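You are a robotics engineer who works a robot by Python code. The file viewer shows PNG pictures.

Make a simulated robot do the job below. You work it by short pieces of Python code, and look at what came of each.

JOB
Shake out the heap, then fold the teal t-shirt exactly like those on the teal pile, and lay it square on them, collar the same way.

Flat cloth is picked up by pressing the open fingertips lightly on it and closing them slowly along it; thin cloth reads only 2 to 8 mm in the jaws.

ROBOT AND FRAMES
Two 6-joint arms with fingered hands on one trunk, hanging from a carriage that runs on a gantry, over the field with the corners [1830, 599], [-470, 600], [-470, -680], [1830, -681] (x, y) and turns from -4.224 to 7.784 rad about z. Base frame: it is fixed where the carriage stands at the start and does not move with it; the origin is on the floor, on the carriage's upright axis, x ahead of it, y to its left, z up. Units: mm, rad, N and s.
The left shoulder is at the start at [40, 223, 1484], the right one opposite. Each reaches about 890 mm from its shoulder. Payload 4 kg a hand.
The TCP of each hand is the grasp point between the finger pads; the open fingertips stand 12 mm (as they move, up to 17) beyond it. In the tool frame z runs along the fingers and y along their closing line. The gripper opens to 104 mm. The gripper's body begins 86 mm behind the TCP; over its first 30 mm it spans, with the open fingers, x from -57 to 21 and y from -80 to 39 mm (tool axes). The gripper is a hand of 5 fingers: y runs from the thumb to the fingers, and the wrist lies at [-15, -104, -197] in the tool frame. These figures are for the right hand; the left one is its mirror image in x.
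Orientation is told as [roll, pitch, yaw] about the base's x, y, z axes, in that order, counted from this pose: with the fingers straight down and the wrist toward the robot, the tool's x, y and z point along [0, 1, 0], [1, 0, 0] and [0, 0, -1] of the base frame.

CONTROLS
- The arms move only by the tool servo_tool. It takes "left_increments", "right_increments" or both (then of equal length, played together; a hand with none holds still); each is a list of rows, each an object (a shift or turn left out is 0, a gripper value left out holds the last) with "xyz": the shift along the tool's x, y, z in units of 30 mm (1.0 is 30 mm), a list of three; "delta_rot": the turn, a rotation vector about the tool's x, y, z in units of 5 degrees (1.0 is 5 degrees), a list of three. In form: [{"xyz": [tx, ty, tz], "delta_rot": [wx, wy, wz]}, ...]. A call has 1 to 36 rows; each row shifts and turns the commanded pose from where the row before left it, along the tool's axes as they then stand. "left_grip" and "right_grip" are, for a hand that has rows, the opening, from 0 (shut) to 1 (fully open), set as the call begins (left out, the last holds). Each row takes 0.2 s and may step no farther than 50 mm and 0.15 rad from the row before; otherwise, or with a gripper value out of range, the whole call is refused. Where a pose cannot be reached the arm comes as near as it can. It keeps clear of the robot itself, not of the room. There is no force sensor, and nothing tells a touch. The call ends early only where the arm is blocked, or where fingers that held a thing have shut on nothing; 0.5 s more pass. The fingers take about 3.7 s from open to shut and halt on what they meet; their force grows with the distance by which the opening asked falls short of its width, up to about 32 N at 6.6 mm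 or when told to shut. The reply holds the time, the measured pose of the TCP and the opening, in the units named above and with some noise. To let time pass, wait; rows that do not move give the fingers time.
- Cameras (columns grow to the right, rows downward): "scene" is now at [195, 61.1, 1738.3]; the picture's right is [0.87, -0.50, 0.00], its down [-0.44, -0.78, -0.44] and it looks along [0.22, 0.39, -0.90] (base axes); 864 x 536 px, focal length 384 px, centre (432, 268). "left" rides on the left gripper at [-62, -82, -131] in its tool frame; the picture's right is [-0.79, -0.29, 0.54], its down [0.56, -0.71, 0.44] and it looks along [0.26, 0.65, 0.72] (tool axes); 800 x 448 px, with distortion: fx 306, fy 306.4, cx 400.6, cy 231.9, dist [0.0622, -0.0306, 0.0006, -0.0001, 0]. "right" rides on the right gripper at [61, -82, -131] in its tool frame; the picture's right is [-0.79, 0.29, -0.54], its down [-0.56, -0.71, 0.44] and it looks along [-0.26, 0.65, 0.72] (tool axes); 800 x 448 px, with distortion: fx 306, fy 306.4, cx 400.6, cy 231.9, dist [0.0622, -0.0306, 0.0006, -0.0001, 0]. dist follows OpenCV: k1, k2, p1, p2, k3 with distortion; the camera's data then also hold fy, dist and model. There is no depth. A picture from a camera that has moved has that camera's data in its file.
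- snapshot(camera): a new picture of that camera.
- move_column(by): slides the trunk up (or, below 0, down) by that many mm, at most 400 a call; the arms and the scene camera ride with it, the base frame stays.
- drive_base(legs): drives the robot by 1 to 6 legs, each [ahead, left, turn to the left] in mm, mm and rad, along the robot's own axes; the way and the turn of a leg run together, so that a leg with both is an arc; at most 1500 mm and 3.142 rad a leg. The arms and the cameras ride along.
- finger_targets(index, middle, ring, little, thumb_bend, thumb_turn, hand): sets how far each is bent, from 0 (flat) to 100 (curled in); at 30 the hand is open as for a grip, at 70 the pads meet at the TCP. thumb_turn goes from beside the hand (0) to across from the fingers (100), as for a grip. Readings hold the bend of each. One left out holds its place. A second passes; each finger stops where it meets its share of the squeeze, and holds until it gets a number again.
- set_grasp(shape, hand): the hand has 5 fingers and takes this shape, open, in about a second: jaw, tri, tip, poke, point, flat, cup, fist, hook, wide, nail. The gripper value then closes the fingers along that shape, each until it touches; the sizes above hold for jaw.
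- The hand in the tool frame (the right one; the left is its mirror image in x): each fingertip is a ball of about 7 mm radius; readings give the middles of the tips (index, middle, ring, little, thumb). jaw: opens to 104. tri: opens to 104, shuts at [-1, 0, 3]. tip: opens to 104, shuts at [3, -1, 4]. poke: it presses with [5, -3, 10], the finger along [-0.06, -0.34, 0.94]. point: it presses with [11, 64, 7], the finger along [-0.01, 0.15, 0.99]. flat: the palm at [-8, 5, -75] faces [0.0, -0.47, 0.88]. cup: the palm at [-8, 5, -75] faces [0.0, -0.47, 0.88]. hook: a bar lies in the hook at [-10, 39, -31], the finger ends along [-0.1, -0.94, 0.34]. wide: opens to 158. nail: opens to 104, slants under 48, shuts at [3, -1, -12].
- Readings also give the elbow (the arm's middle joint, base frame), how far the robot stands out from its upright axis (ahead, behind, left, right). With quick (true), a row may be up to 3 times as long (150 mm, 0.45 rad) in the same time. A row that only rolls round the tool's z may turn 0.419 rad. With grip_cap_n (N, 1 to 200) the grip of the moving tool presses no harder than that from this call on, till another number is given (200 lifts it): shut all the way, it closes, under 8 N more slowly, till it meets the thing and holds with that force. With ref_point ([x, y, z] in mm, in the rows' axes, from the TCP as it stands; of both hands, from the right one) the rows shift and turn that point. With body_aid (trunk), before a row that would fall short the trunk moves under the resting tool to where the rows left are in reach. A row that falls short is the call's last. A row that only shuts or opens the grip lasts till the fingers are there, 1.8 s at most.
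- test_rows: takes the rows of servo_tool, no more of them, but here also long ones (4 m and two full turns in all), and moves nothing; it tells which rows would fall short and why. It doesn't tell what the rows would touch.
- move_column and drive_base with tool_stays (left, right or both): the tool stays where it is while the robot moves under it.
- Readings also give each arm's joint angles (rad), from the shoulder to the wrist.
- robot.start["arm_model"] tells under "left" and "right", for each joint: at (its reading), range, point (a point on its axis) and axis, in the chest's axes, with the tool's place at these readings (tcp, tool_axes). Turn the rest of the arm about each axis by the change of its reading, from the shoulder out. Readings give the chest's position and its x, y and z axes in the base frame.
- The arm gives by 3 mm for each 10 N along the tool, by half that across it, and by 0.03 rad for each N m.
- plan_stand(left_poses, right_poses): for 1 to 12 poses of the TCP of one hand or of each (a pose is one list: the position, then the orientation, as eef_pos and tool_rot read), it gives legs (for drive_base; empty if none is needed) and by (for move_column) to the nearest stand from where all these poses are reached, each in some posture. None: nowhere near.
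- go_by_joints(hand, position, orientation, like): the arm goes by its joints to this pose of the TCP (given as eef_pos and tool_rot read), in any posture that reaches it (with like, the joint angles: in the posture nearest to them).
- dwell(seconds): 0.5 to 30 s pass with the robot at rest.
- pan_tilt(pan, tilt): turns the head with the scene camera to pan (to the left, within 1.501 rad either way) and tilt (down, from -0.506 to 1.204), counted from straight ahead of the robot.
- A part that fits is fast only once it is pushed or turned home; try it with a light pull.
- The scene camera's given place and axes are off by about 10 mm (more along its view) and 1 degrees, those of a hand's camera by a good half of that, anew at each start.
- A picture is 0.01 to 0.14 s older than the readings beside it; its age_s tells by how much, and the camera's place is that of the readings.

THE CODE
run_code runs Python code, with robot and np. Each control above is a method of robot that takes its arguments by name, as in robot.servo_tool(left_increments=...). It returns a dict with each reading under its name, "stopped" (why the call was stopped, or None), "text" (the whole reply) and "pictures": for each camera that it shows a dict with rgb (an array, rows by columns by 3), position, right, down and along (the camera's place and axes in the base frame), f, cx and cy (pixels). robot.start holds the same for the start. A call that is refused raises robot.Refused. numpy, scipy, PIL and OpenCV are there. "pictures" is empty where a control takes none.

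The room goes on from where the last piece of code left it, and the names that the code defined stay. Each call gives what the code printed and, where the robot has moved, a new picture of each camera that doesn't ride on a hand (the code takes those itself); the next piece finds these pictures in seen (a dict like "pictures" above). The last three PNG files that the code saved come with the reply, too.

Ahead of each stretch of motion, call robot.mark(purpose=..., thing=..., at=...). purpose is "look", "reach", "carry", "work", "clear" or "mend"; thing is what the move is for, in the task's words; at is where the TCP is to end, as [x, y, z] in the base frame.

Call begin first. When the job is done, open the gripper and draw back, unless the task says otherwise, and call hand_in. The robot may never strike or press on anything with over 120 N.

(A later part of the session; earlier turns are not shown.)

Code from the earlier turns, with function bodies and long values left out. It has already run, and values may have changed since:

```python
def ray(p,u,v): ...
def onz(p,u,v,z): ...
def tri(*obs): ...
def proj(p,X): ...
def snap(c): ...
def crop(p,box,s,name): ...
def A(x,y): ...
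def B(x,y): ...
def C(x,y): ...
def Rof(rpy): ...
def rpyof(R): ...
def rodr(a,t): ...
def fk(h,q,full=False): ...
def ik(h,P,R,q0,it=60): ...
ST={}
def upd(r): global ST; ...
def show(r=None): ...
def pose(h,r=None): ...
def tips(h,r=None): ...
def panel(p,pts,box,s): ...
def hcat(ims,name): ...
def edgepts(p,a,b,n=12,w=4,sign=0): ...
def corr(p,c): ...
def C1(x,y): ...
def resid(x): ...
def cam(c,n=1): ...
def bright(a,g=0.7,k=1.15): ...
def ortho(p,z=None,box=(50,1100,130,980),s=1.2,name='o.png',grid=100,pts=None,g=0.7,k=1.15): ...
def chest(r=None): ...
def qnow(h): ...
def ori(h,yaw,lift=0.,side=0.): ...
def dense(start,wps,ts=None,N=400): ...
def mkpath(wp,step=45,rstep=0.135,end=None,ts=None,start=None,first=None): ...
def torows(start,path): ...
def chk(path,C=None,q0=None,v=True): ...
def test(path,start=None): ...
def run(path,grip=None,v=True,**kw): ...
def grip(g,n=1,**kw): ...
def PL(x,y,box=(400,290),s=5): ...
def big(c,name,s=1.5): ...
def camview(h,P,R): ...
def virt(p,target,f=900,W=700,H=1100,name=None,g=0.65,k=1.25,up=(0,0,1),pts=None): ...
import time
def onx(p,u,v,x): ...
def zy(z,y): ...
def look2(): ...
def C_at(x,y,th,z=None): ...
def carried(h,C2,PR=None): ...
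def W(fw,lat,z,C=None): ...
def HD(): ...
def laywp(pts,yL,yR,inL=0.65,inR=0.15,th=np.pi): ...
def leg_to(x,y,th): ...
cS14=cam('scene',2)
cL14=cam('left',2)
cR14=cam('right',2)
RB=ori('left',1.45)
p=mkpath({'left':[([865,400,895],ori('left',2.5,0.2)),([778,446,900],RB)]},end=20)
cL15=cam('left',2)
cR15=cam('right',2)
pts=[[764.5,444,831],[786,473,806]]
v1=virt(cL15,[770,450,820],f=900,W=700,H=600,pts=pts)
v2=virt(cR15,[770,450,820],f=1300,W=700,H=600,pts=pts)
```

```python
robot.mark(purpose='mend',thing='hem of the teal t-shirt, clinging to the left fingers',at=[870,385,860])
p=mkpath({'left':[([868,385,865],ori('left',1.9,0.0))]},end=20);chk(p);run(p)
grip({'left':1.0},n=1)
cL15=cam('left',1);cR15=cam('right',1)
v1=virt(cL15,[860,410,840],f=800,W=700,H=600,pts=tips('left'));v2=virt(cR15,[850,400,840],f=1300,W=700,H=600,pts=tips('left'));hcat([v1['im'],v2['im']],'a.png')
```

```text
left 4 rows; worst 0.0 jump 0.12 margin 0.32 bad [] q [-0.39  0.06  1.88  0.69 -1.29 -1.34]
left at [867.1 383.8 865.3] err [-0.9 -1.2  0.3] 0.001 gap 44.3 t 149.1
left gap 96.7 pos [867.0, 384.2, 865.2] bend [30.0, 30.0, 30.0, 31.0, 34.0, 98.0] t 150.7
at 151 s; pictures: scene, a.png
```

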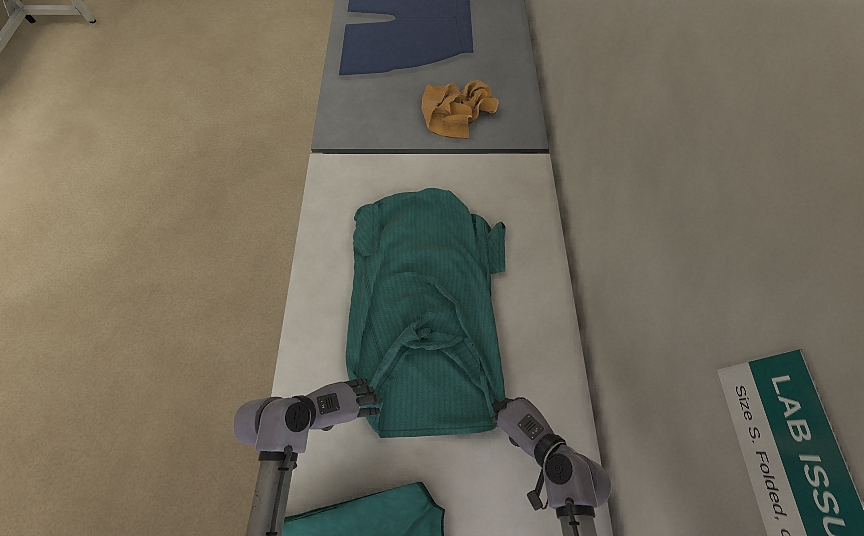

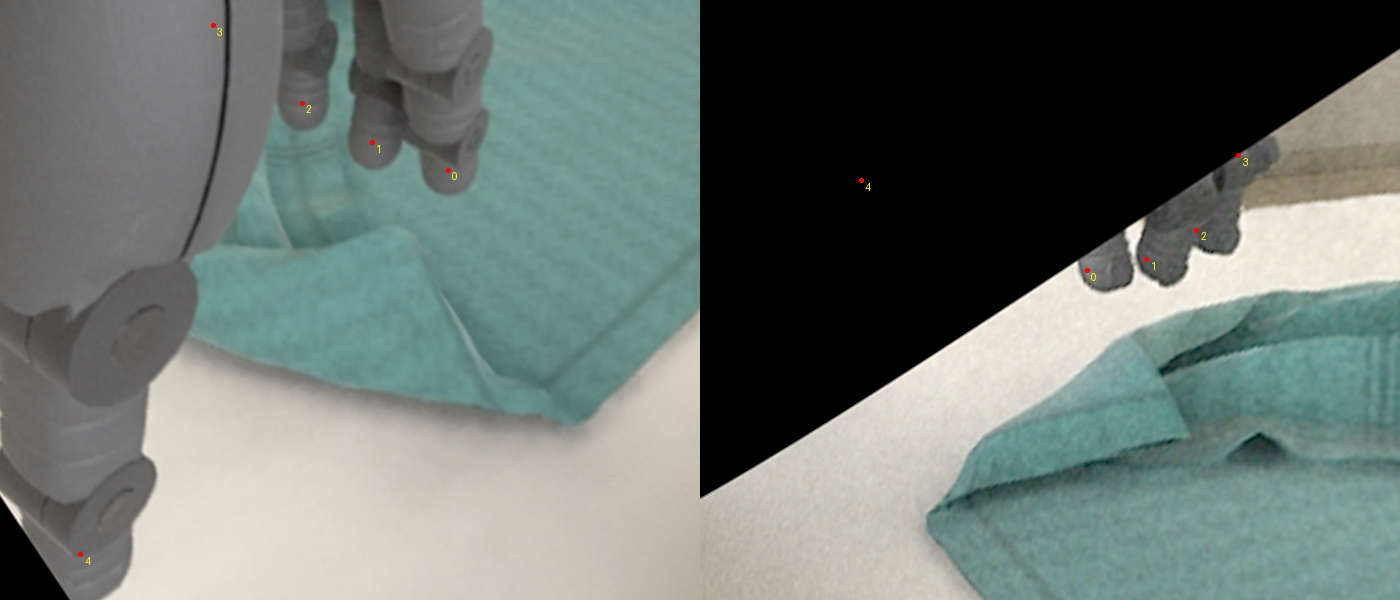

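```python
robot.mark(purpose='reach',thing='hem corner of the teal t-shirt',at=[770,446,826])
p=mkpath({'left':[([772,448,885],RB)]},step=25,end=20);chk(p);run(p,grip={'left':0.4})
cL15=cam('left',2);cR15=cam('right',2)
pts=[[764.5,444,831],[786,473,806]]
v1=virt(cL15,[770,450,820],f=900,W=700,H=600,pts=pts);v2=virt(cR15,[770,450,820],f=1300,W=700,H=600,pts=pts);hcat([v1['im'],v2['im']],'a.png')
```

```text
left 5 rows; worst 0.0 jump 0.09 margin 0.27 bad [] q [ 0.01 -0.13  1.59  0.52 -1.66 -1.65]
left at [772.5 448.4 885.1] err [0.5 0.4 0.1] 0.003 gap 42.2 t 152.6
at 153 s; pictures: scene, a.png
```

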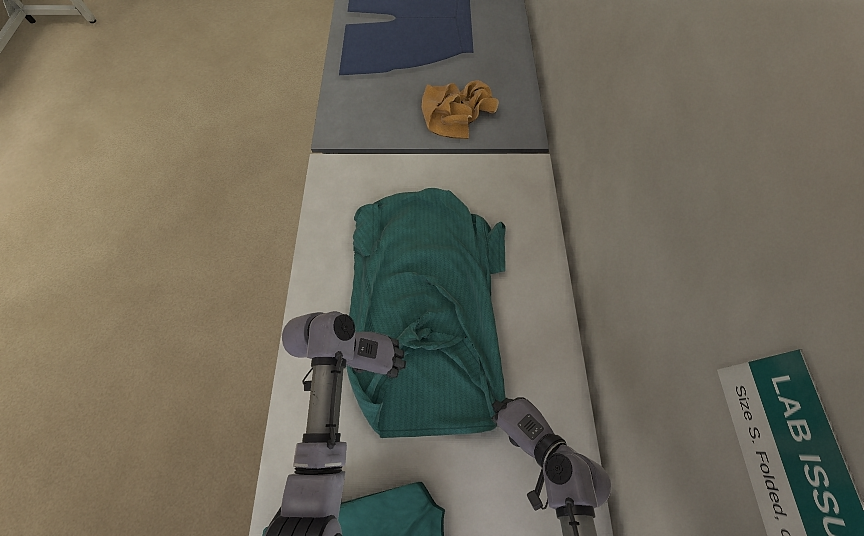

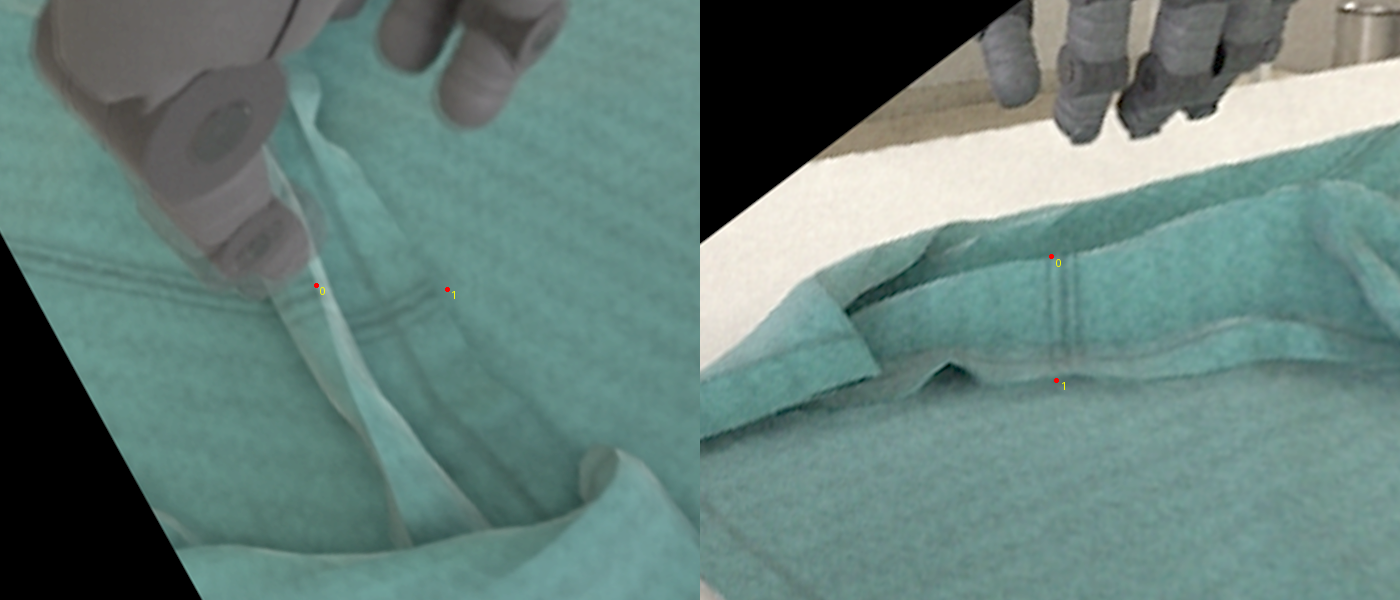

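```python
RB=ori('left',1.3)
p=mkpath({'left':[([764,445,822],RB)]},step=25,end=10);chk(p);run(p)
grip({'left':0},n=1);grip({'left':0},n=1)
robot.mark(purpose='work',thing='spread the hem of the teal t-shirt',at=[800,335,1000])
p=mkpath({'left':[([775,430,880],ori('left',1.5,0.05)),([815,345,1000],ori('left',2.4,0.3))],'right':[([865,716,900],ori('right',np.pi+0.65,0.27)),([815,745,1000],ori('right',np.pi+0.4,0.35))]},step=35,first=15,end=20,ts=[0,0.35,1]);chk(p)
run(p);print(ST['stands out'])
big('left','a.png',1.2);big('right','b.png',1.2);
```

```text
left 4 rows; worst 0.0 jump 0.11 margin 0.28 bad [] q [ 0.13 -0.1   1.22  0.52 -1.54 -1.88]
left at [764.6 444.3 821.9] err [ 0.6 -0.7 -0.1] 0.005 gap 42.2 t 154.1
left gap 0.0 pos [764.6, 444.2, 822.0] bend [68.0, 70.0, 72.0, 72.0, 70.0, 100.0] t 156.5
left gap 0.0 pos [764.6, 444.3, 822.0] bend [69.0, 70.0, 72.0, 72.0, 70.0, 100.0] t 156.8
left 10 rows; worst 0.0 jump 0.16 margin 0.26 bad [] q [-0.6   0.42  2.25  0.9  -0.8  -0.7 ]
right 10 rows; worst 0.0 jump 0.08 margin 0.23 bad [] q [-0.64 -0.15  2.29  0.48 -0.8  -0.73]
left at [ 815.3  346.  1000. ] err [0.3 1.  0. ] 0.007 gap 0.0 t 159.3
right at [ 815.4  745.4 1000.5] err [0.4 0.4 0.5] 0.002 gap 0.0 t 159.3
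[360.0, 210.0, 430.0, 310.0]
at 160 s; pictures: scene, a.png, b.png
```

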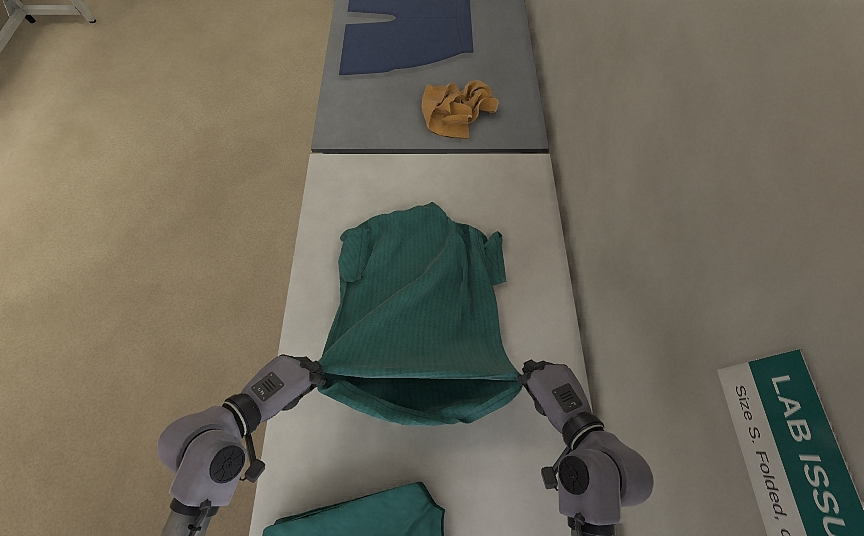

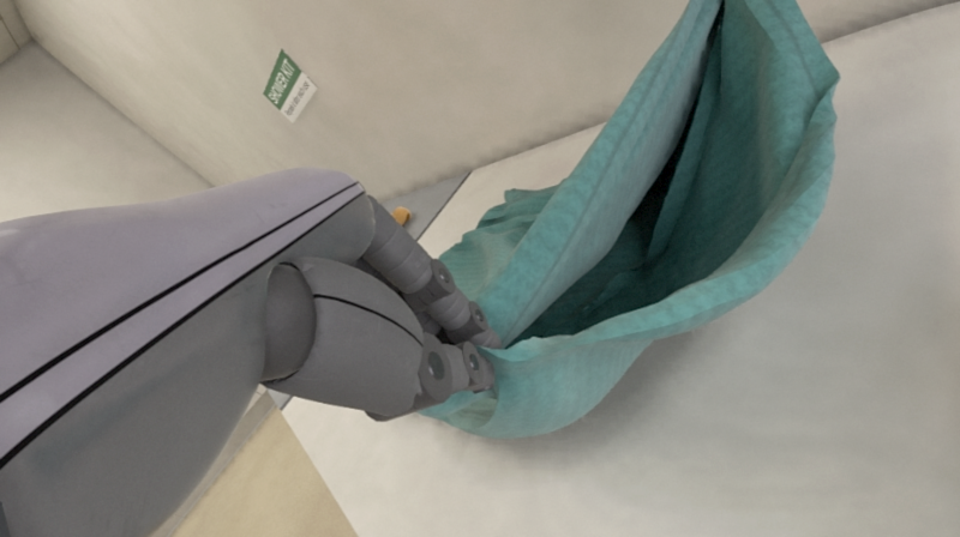

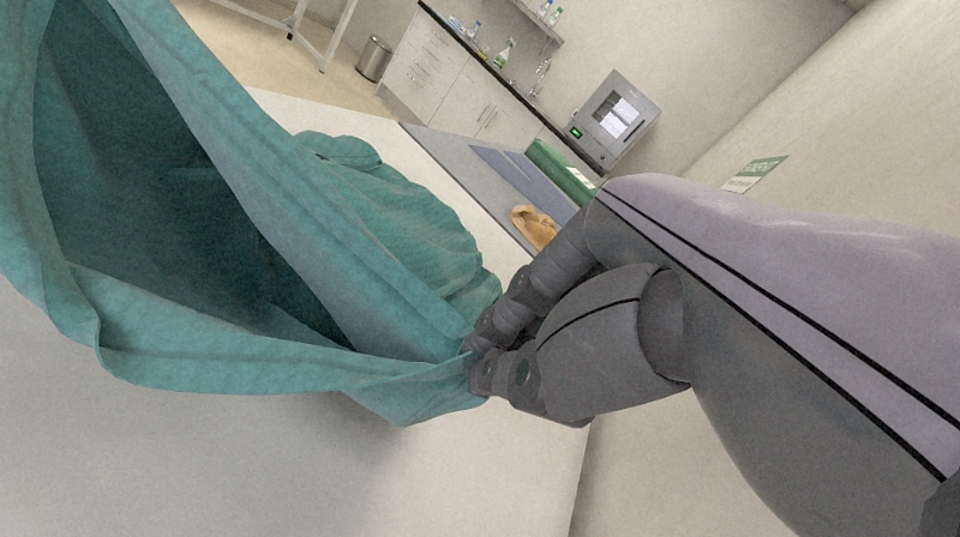

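```python
robot.mark(purpose='work',thing='shake out the teal t-shirt by its hem corners',at=[420,752,1540])
yL,yR=348,752
p=mkpath(laywp([(620,1230,0.65),(430,1540,1.0)],yL,yR,0.4,0.3),step=42,end=20);chk(p);test(p)
run(p);print(ST['stands out']);time.sleep(1)
big('left','a.png',1.2);big('right','b.png',1.2);
```

```text
left 17 rows; worst 0.0 jump 0.11 margin 0.15 bad [] q [ 0.89  0.16  1.84  0.58 -1.11 -0.13]
right 17 rows; worst 0.0 jump 0.1 margin 0.11 bad [] q [ 0.9  -0.08  1.86  0.27 -1.14 -0.15]
every row is in reach
left fingertips at the last pose, as now bent (base frame): [[427.0, 359.0, 1542.0], [421.0, 344.0, 1540.0], [421.0, 327.0, 1541.0], [423.0, 307.0, 1548.0], [430.0, 349.0, 1536.0]]
right fingertips at the last pose, as now bent (base frame): [[425.0, 745.0, 1541.0], [420.0, 761.0, 1541.0], [421.0, 778.0, 1539.0], [426.0, 797.0, 1547.0], [429.0, 755.0, 1533.0]]
left at [ 431.3  350.8 1540.2] err [1.3 2.8 0.2] 0.008 gap 0.0 t 164.0
right at [ 429.2  752.6 1539.8] err [-0.8  0.6 -0.2] 0.007 gap 0.0 t 164.0
[720.0, 90.0, 370.0, 310.0]
at 166 s; pictures: scene, a.png, b.png
```

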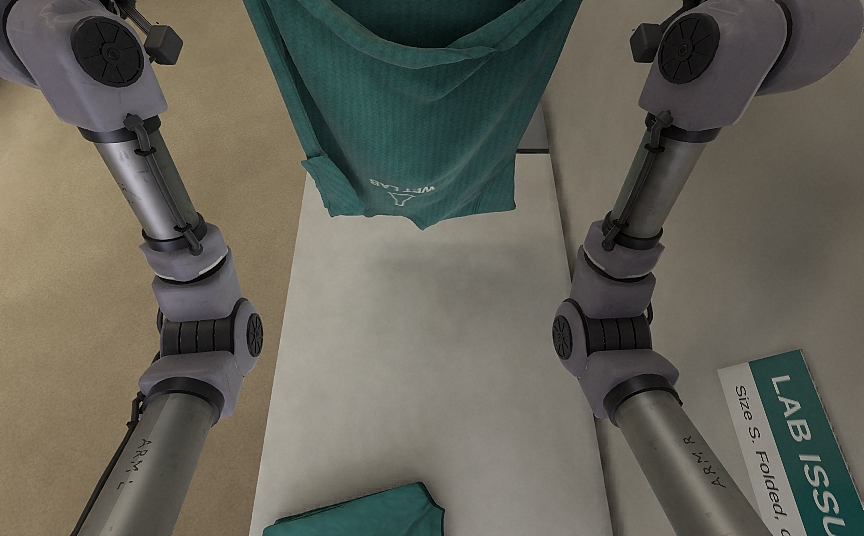

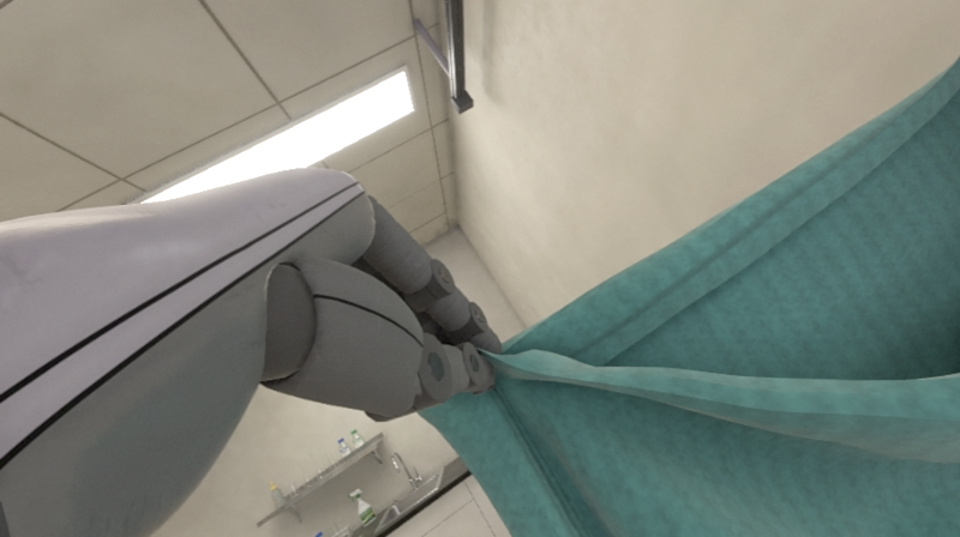

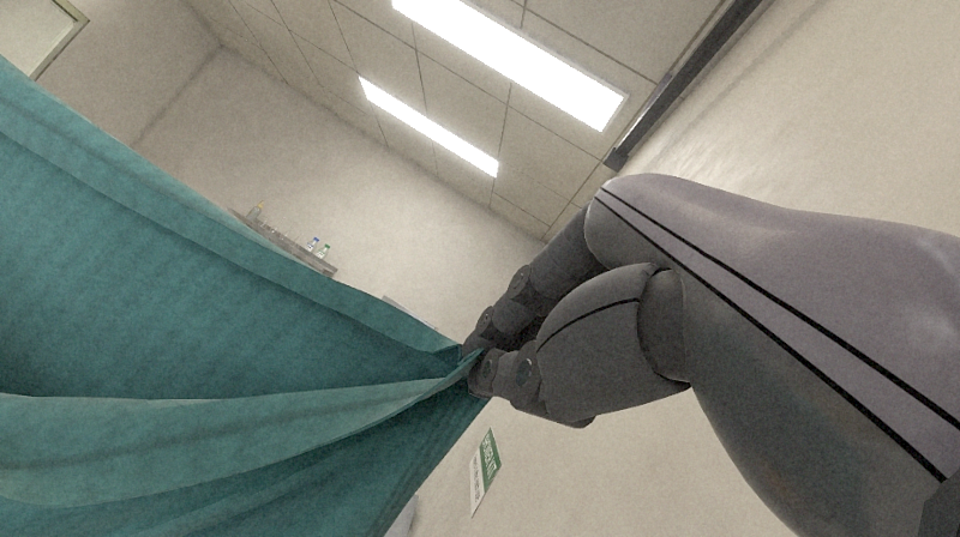

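```python
robot.mark(purpose='look',thing='hem of the teal t-shirt',at=[430,752,1540])
upd(robot.pan_tilt(pan=0,tilt=0.85))
cS16=cam('scene');cL16=cam('left');cR16=cam('right')
crop({'rgb':bright(cS16['rgb'],0.6,1.3)},(200,40,660,400),3,'a.png')
```

```text
at 167 s; pictures: scene, a.png
```

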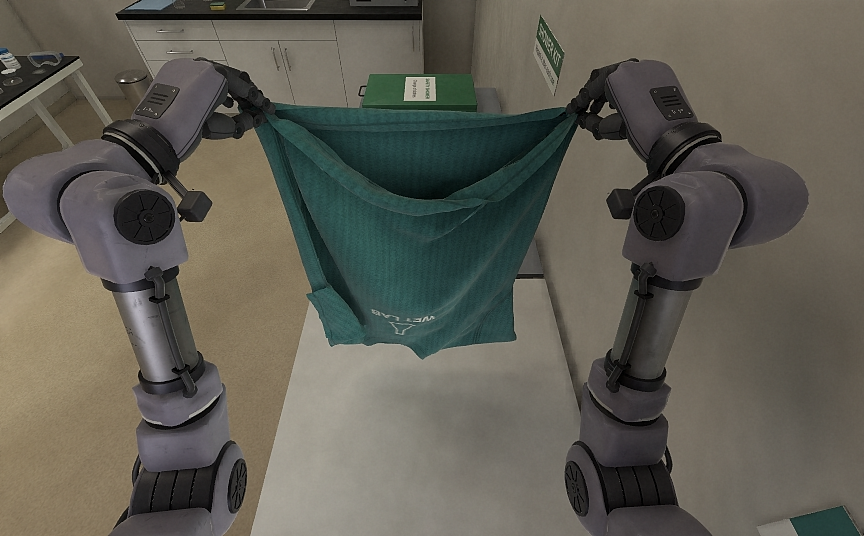

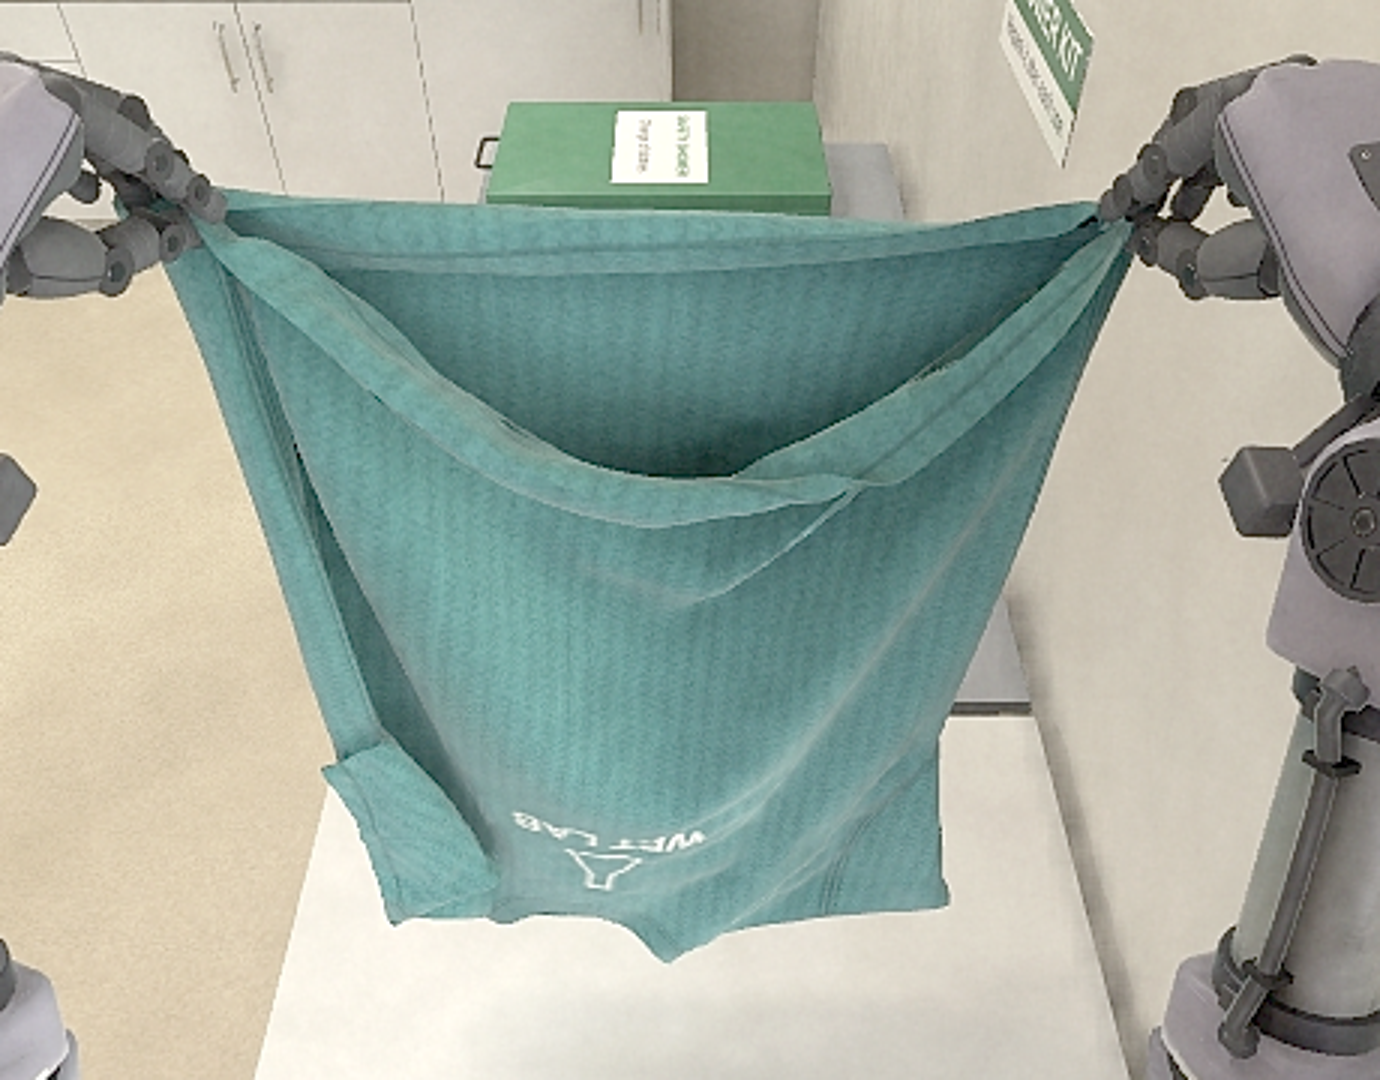

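```python
robot.mark(purpose='work',thing='spread the hem of the teal t-shirt',at=[430,757,1550])
p=mkpath(laywp([(430,1550,0.9)],338,755,1.45,0.4),step=20,rstep=0.12);chk(p);test(p)
run(p);print(ST['stands out']);time.sleep(1.5)
cS16=cam('scene');crop({'rgb':bright(cS16['rgb'],0.6,1.3)},(200,40,660,400),3,'a.png')
```

```text
left 9 rows; worst 29.1 jump 0.5 margin 0.22 bad [8] q [ 1.61  0.34  0.44  1.63 -1.79 -1.09]
right 9 rows; worst 0.1 jump 0.02 margin 0.34 bad [] q [ 0.99  0.    1.81  0.42 -1.27 -0.14]
left hand would fall short: row 9 (row 9: the arm is stretched; short by 3.0 mm and 0.122 rad; no clear posture reaches the last pose from here; it does with the tool turned by [-0.035, 0.314, 0.419] rad about the base axes; with body_aid the robot looks for a place from which the rows are in reach)
left fingertips at the last pose, as now bent (base frame): [[435.0, 345.0, 1551.0], [419.0, 344.0, 1550.0], [404.0, 335.0, 1550.0], [388.0, 324.0, 1559.0], [428.0, 337.0, 1545.0]]
right fingertips at the last pose, as now bent (base frame): [[427.0, 747.0, 1550.0], [421.0, 762.0, 1552.0], [419.0, 779.0, 1550.0], [422.0, 798.0, 1558.0], [431.0, 758.0, 1544.0]]
left at [ 430.5  339.5 1549.6] err [ 0.5  1.5 -0.4] 0.118 gap 0.0 t 169.8
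right at [ 429.8  754.3 1549.5] err [-0.2 -0.7 -0.5] 0.008 gap 0.0 t 169.8
[750.0, 90.0, 500.0, 330.0]
at 171 s; pictures: scene, a.png
```

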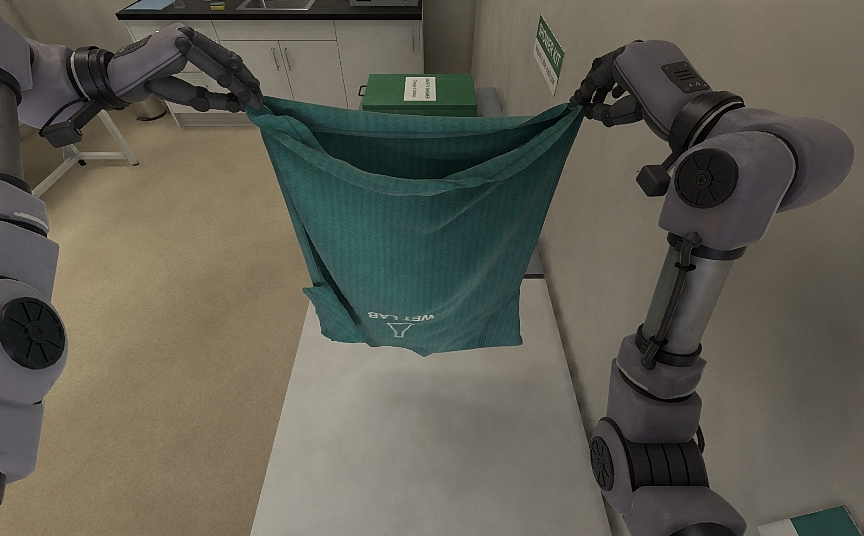

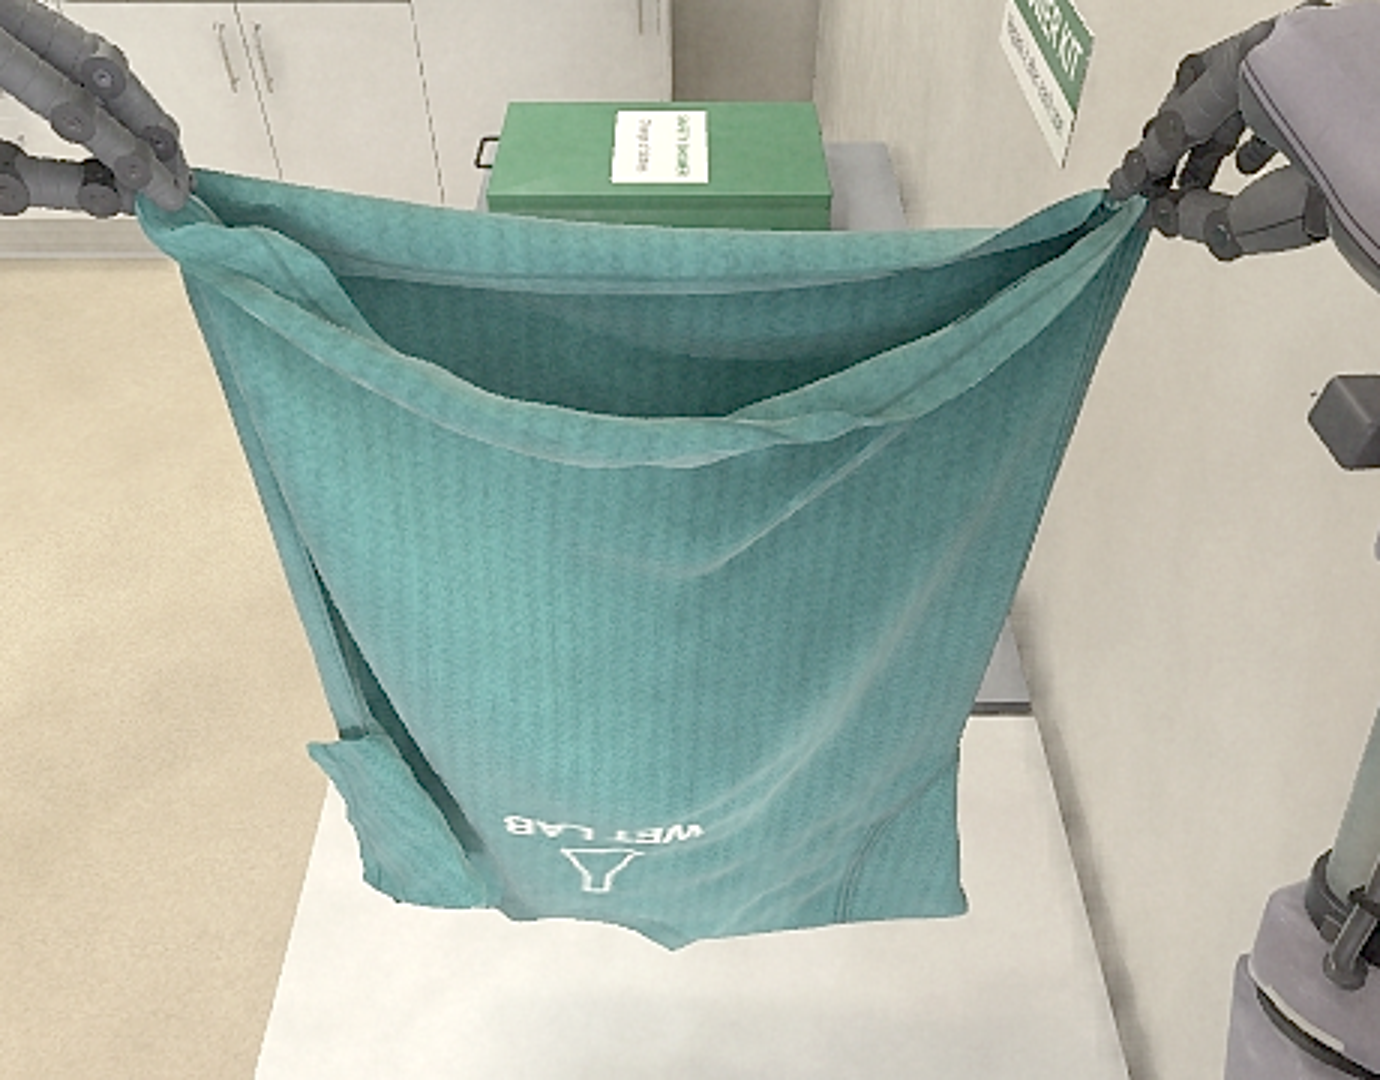

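```python
yL,yR=335,757
C2=C_at(850,572,np.pi)
st={h:carried(h,C2) for h in ('left','right')}
for inL in (1.0,1.15):
    print('inL',inL)
    p0=mkpath(laywp([(115,1520,1.05)],yL,yR,inL,0.35),start=st,step=25);q=chk(p0,C2)
    p1=mkpath(laywp([(220,1455,0.95),(345,1340,0.8)],yL,yR,inL+0.1,0.4),start={h:p0[h][-1] for h in p0},step=35);q1=chk(p1,C2,q)
    C3=C_at(1080,572,np.pi)
    q2=chk({h:[p1[h][-1]] for h in p1},C3,q1)
    p2=mkpath(laywp([(610,1080,0.5),(860,830,0.15)],yL,yR,1.3,0.4),start={h:p1[h][-1] for h in p0});chk(p2,C3,q2)
for x in (420,440,460): print(onx(cS16,424,356,x).round())
```

```text
inL 1.0
left 3 rows; worst 0.1 jump 0.39 margin 0.48 bad [] q [ 1.18  0.39  1.1   1.63 -1.23 -0.84]
right 3 rows; worst 0.0 jump 0.11 margin 0.39 bad [] q [ 0.89 -0.01  1.72  0.42 -0.95 -0.22]
left 9 rows; worst 0.0 jump 0.17 margin 0.46 bad [] q [ 0.28  0.95  2.05  2.01 -0.9  -0.73]
right 9 rows; worst 1.7 jump 0.12 margin 0.0 bad [8] q [ 0.17  0.02  2.51  0.42 -1.27 -0.17]
left 1 rows; worst 0.1 jump 1.23 margin 0.59 bad [] q [ 1.12  0.34  0.82  1.53 -1.42 -1.15]
right 1 rows; worst 0.0 jump 0.86 margin 0.41 bad [] q [ 0.67  0.01  1.66  0.5  -0.96 -0.35]
left 17 rows; worst 0.1 jump 0.22 margin 0.58 bad [] q [-0.45  0.32  1.72  1.15 -1.13 -1.58]
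right 17 rows; worst 0.0 jump 0.11 margin 0.33 bad [] q [-0.67 -0.07  1.83  0.59 -0.5  -0.9 ]
inL 1.15
left 2 rows; worst 0.1 jump 0.22 margin 0.45 bad [] q [ 1.37  0.37  0.72  1.71 -1.42 -1.05]
right 2 rows; worst 0.0 jump 0.16 margin 0.39 bad [] q [ 0.89 -0.01  1.72  0.42 -0.95 -0.22]
left 9 rows; worst 0.1 jump 0.27 margin 0.59 bad [] q [ 0.39  0.86  1.92  2.08 -1.14 -0.82]
right 9 rows; worst 1.7 jump 0.12 margin 0.0 bad [8] q [ 0.17  0.02  2.51  0.42 -1.27 -0.17]
left 1 rows; worst 17.3 jump 1.73 margin 0.15 bad [0] q [ 1.45  0.32  0.19  1.48 -1.57 -1.5 ]
right 1 rows; worst 0.0 jump 0.86 margin 0.41 bad [] q [ 0.67  0.01  1.66  0.5  -0.96 -0.35]
left 17 rows; worst 1312.8 jump 1.83 margin 0.0 bad [1, 2, 3, 4, 5, 6, 7, 8, 9, 10, 11, 12, 13, 14, 15, 16] q [-0.17  0.41  1.01 -1.7   1.11 -3.  ]
right 17 rows; worst 0.0 jump 0.11 margin 0.33 bad [] q [-0.67 -0.07  1.83  0.59 -0.5  -0.9 ]
[420. 547. 883.]
[440. 548. 920.]
[460. 549. 957.]
at 171 s; pictures: none, as the robot has not moved
```

```python
def ok(path,tol=2.0):
    cp,cR=chest()
    r=robot.test_rows(**{h+'_increments':torows(pose(h),p)[:36] for h,p in path.items()})
    if 'every row is in reach' not in r['text']: print(r['text'][:500]);raise RuntimeError('not in reach')
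robot.mark(purpose='work',thing='shake out the teal t-shirt',at=[190,757,1530])
upd(robot.drive_base(legs=[leg_to(850,572,np.pi)]));show()
p=mkpath(laywp([(175,1520,1.0)],yL,yR,1.05,0.35),step=20,rstep=0.1);ok(p);run(p)
sh={}
for h in ('left','right'):
    P,R=pose(h);up=P+[0,0,110];sh[h]=[(up,R),(up,R),(P,R),(P,R),(up,R),(up,R),(P,R),(P,R)]
run(sh,quick=True);time.sleep(2);print(ST['stands out'])
cS16=cam('scene');crop({'rgb':bright(cS16['rgb'],0.6,1.3)},(200,60,660,420),3,'a.png')
```

```text
time_s 173.5; left_eef_pos [154.0, 335.6, 1549.2]; left_tool_rot [0.007, -0.913, 1.808]; left_finger_gap 0.0; right_eef_pos [151.5, 751.6, 1550.0]; right_tool_rot [-0.012, -0.904, -2.728]; right_finger_gap 0.0; robot x, y, heading [844.7, 573.7, -3.136]; chest position [849.7, 571.9, 1483.4]; trunk travel left (down, up) [-656.0, 144.0]; 
left at [ 173.9  334.8 1520.1] err [-1.1 -0.2  0.1] 0.002 gap 0.0 t 175.1
right at [ 174.3  756.7 1520.3] err [-0.7 -0.3  0.3] 0.004 gap 0.0 t 175.1
left at [ 174.4  334.7 1520.4] err [ 0.5 -0.1  0.3] 0.002 gap 0.0 t 177.3
right at [ 174.7  756.8 1520.4] err [0.4 0.1 0.1] 0.002 gap 0.0 t 177.3
[720.0, 90.0, 490.0, 330.0]
at 179 s; pictures: scene, a.png
```

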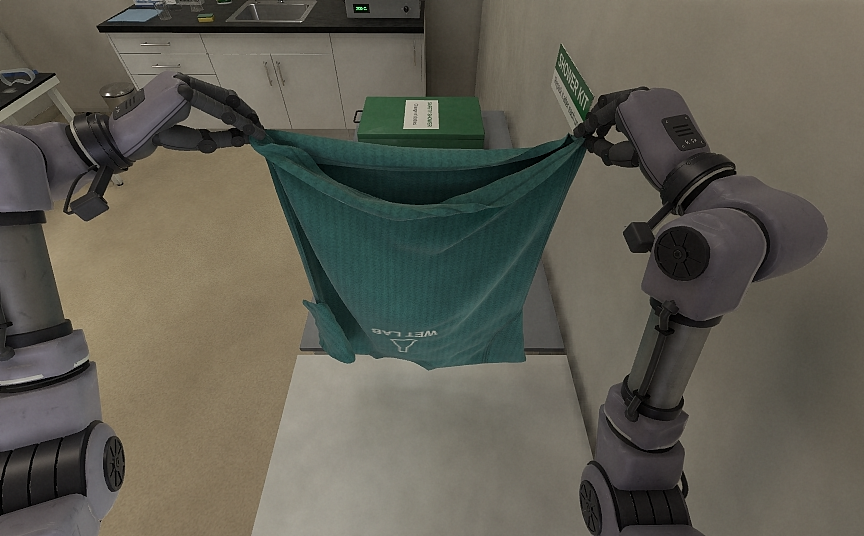

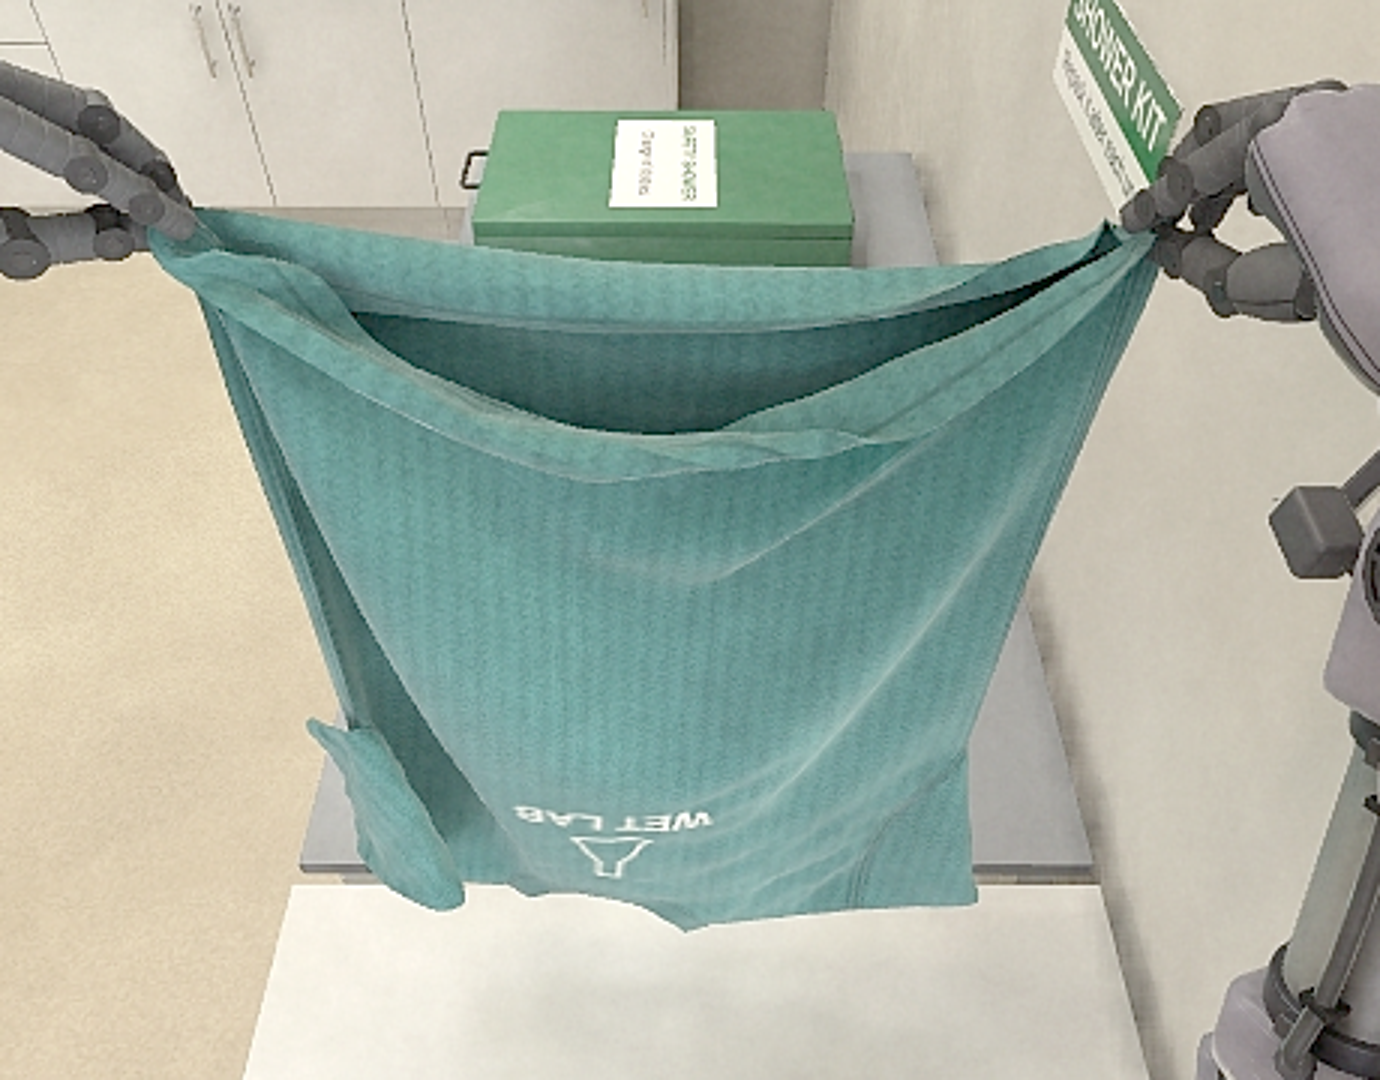

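```python
yL,yR=326,760
robot.mark(purpose='work',thing='lay the teal t-shirt flat, face down',at=[860,760,830])
p0=mkpath(laywp([(112,1500,1.05)],yL,yR,1.0,0.33),step=25)
p1=mkpath(laywp([(215,1442,0.98),(335,1345,0.88)],yL,yR,1.1,0.36),start={h:p0[h][-1] for h in p0},step=32)
p={h:p0[h]+p1[h] for h in p0};chk(p);ok(p);run(p);print(ST['stands out'])
upd(robot.drive_base(legs=[leg_to(1050,572,np.pi)],tool_stays='both'));show();print(ST['stands out'])
upd(robot.pan_tilt(pan=0,tilt=1.2))
```

```text
left 12 rows; worst 0.0 jump 0.16 margin 0.53 bad [] q [ 0.29  0.95  1.98  2.12 -0.89 -0.85]
right 12 rows; worst 0.0 jump 0.12 margin 0.01 bad [] q [ 0.14 -0.    2.5   0.39 -1.14 -0.19]
left at [ 335.4  326.3 1344.4] err [ 0.4  0.3 -0.6] 0.007 gap 0.0 t 182.5
right at [ 335.   760.5 1345.4] err [0.  0.5 0.4] 0.003 gap 0.0 t 182.5
[560.0, 90.0, 580.0, 330.0]
time_s 187.2; left_eef_pos [336.3, 327.2, 1344.7]; left_tool_rot [0.0, -0.88, 2.042]; left_finger_gap 0.0; right_eef_pos [336.3, 761.0, 1344.8]; right_tool_rot [0.004, -0.878, -2.787]; right_finger_gap 0.0; robot x, y, heading [1050.2, 570.5, 3.144]; chest position [1051.2, 572.3, 1483.4]; trunk travel left (down, up) [-656.0, 144.0]; 
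[760.0, 90.0, 500.0, 330.0]
at 188 s; pictures: scene
```

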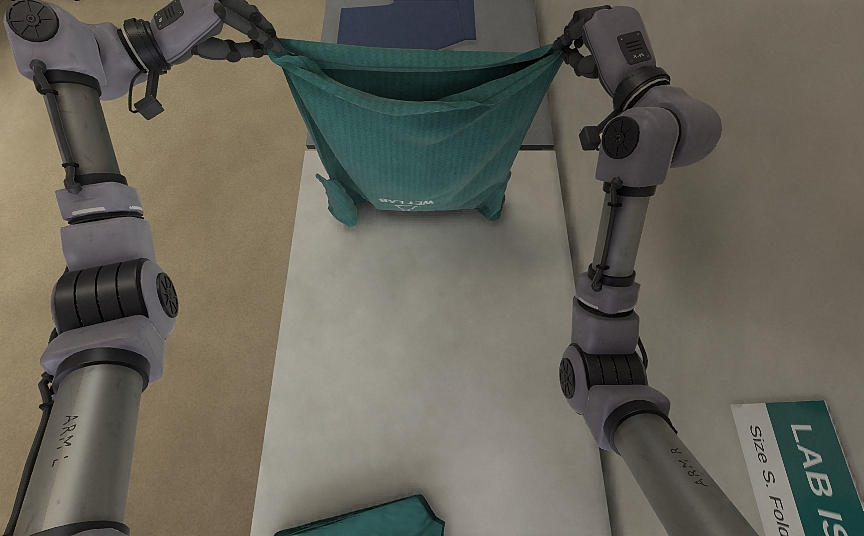

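```python
p2=mkpath(laywp([(605,1085,0.5),(865,835,0.15)],yL,yR,1.3,0.45),step=38,end=15);chk(p2);ok(p2);run(p2);print(ST['stands out'])
cS17=cam('scene',3);ortho(cS17,803,(50,1050,150,980),1.3,'a.png');
```

```text
left 21 rows; worst 0.0 jump 0.15 margin 0.6 bad [] q [-0.55  0.37  1.77  1.21 -1.08 -1.6 ]
right 21 rows; worst 0.0 jump 0.08 margin 0.27 bad [] q [-0.76 -0.04  1.88  0.7  -0.5  -1.  ]
left at [865.2 325.5 834.9] err [ 0.2 -0.5 -0.1] 0.002 gap 0.0 t 193.1
right at [865.2 761.  835.2] err [0.2 1.  0.2] 0.005 gap 0.0 t 193.1
[260.0, 240.0, 430.0, 320.0]
at 193 s; pictures: scene, a.png
```

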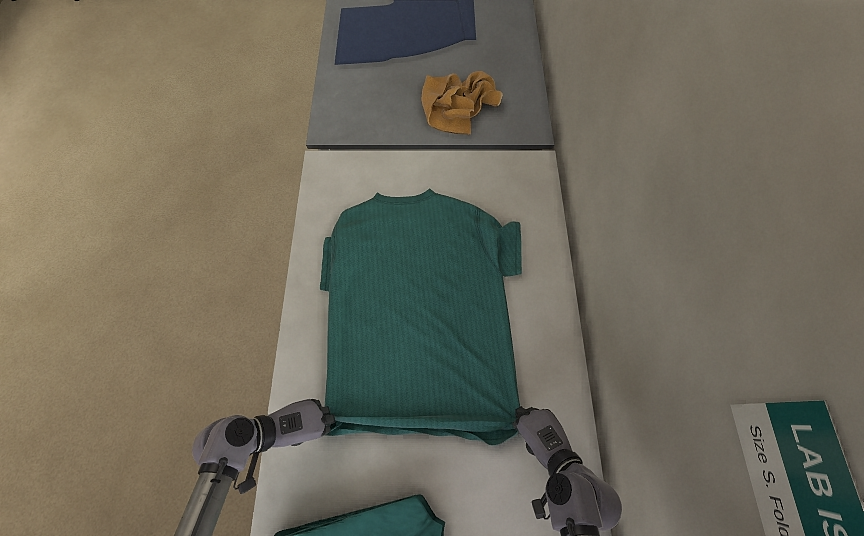

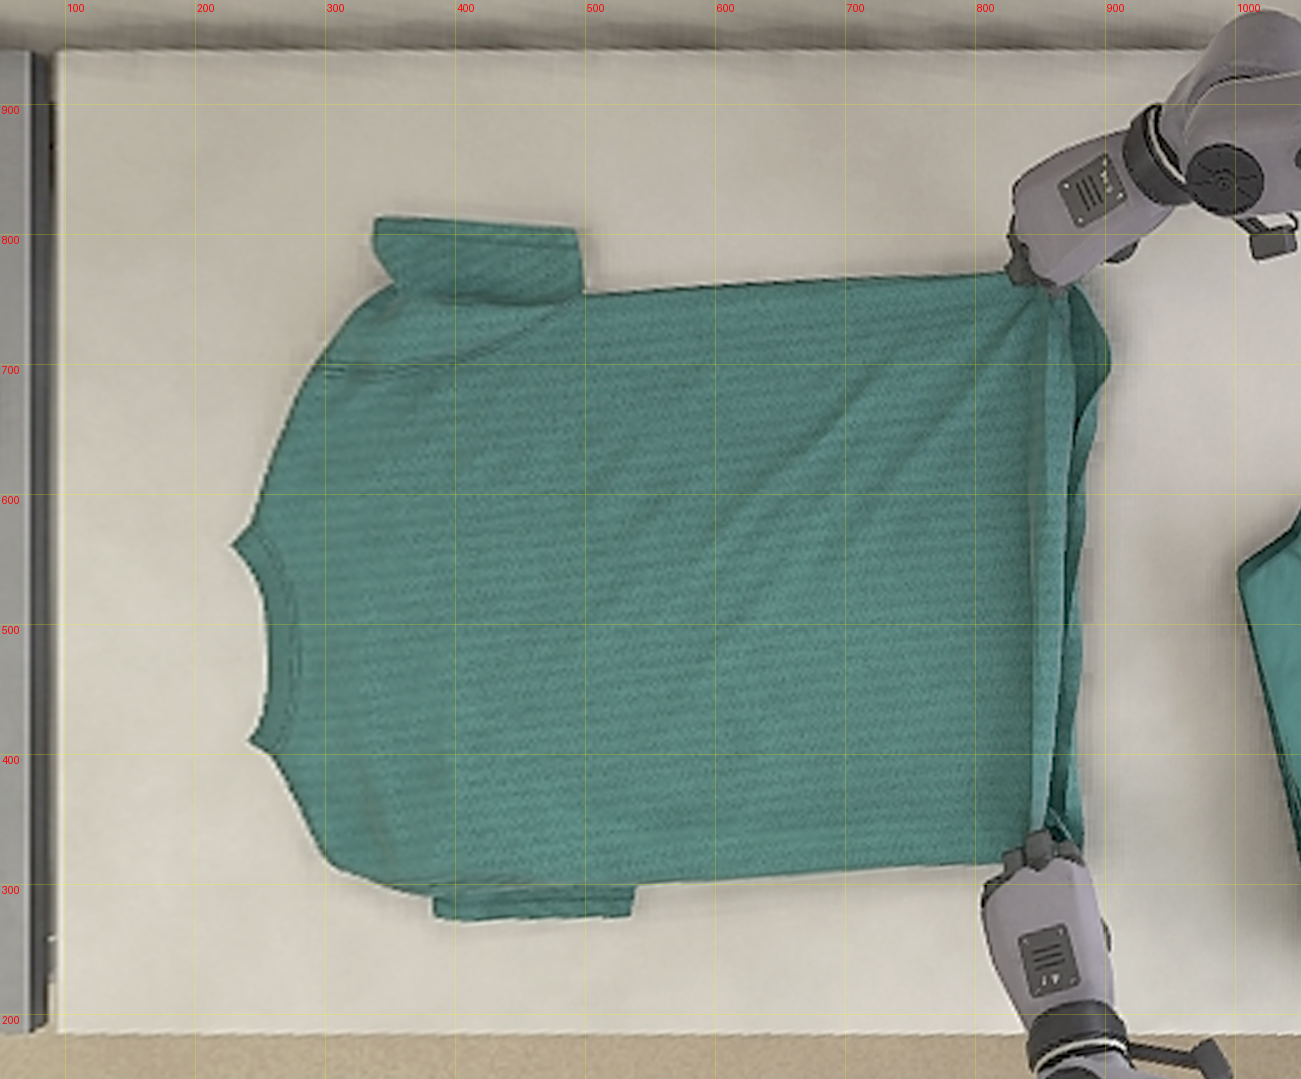

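```python
cL17=big('left','a.png',1.4);cR17=big('right','b.png',1.4)
ortho(cS17,810,(760,960,280,820),2.2,'c.png',50,g=0.6,k=1.3);
```

```text
at 193 s; pictures: a.png, b.png, c.png
```

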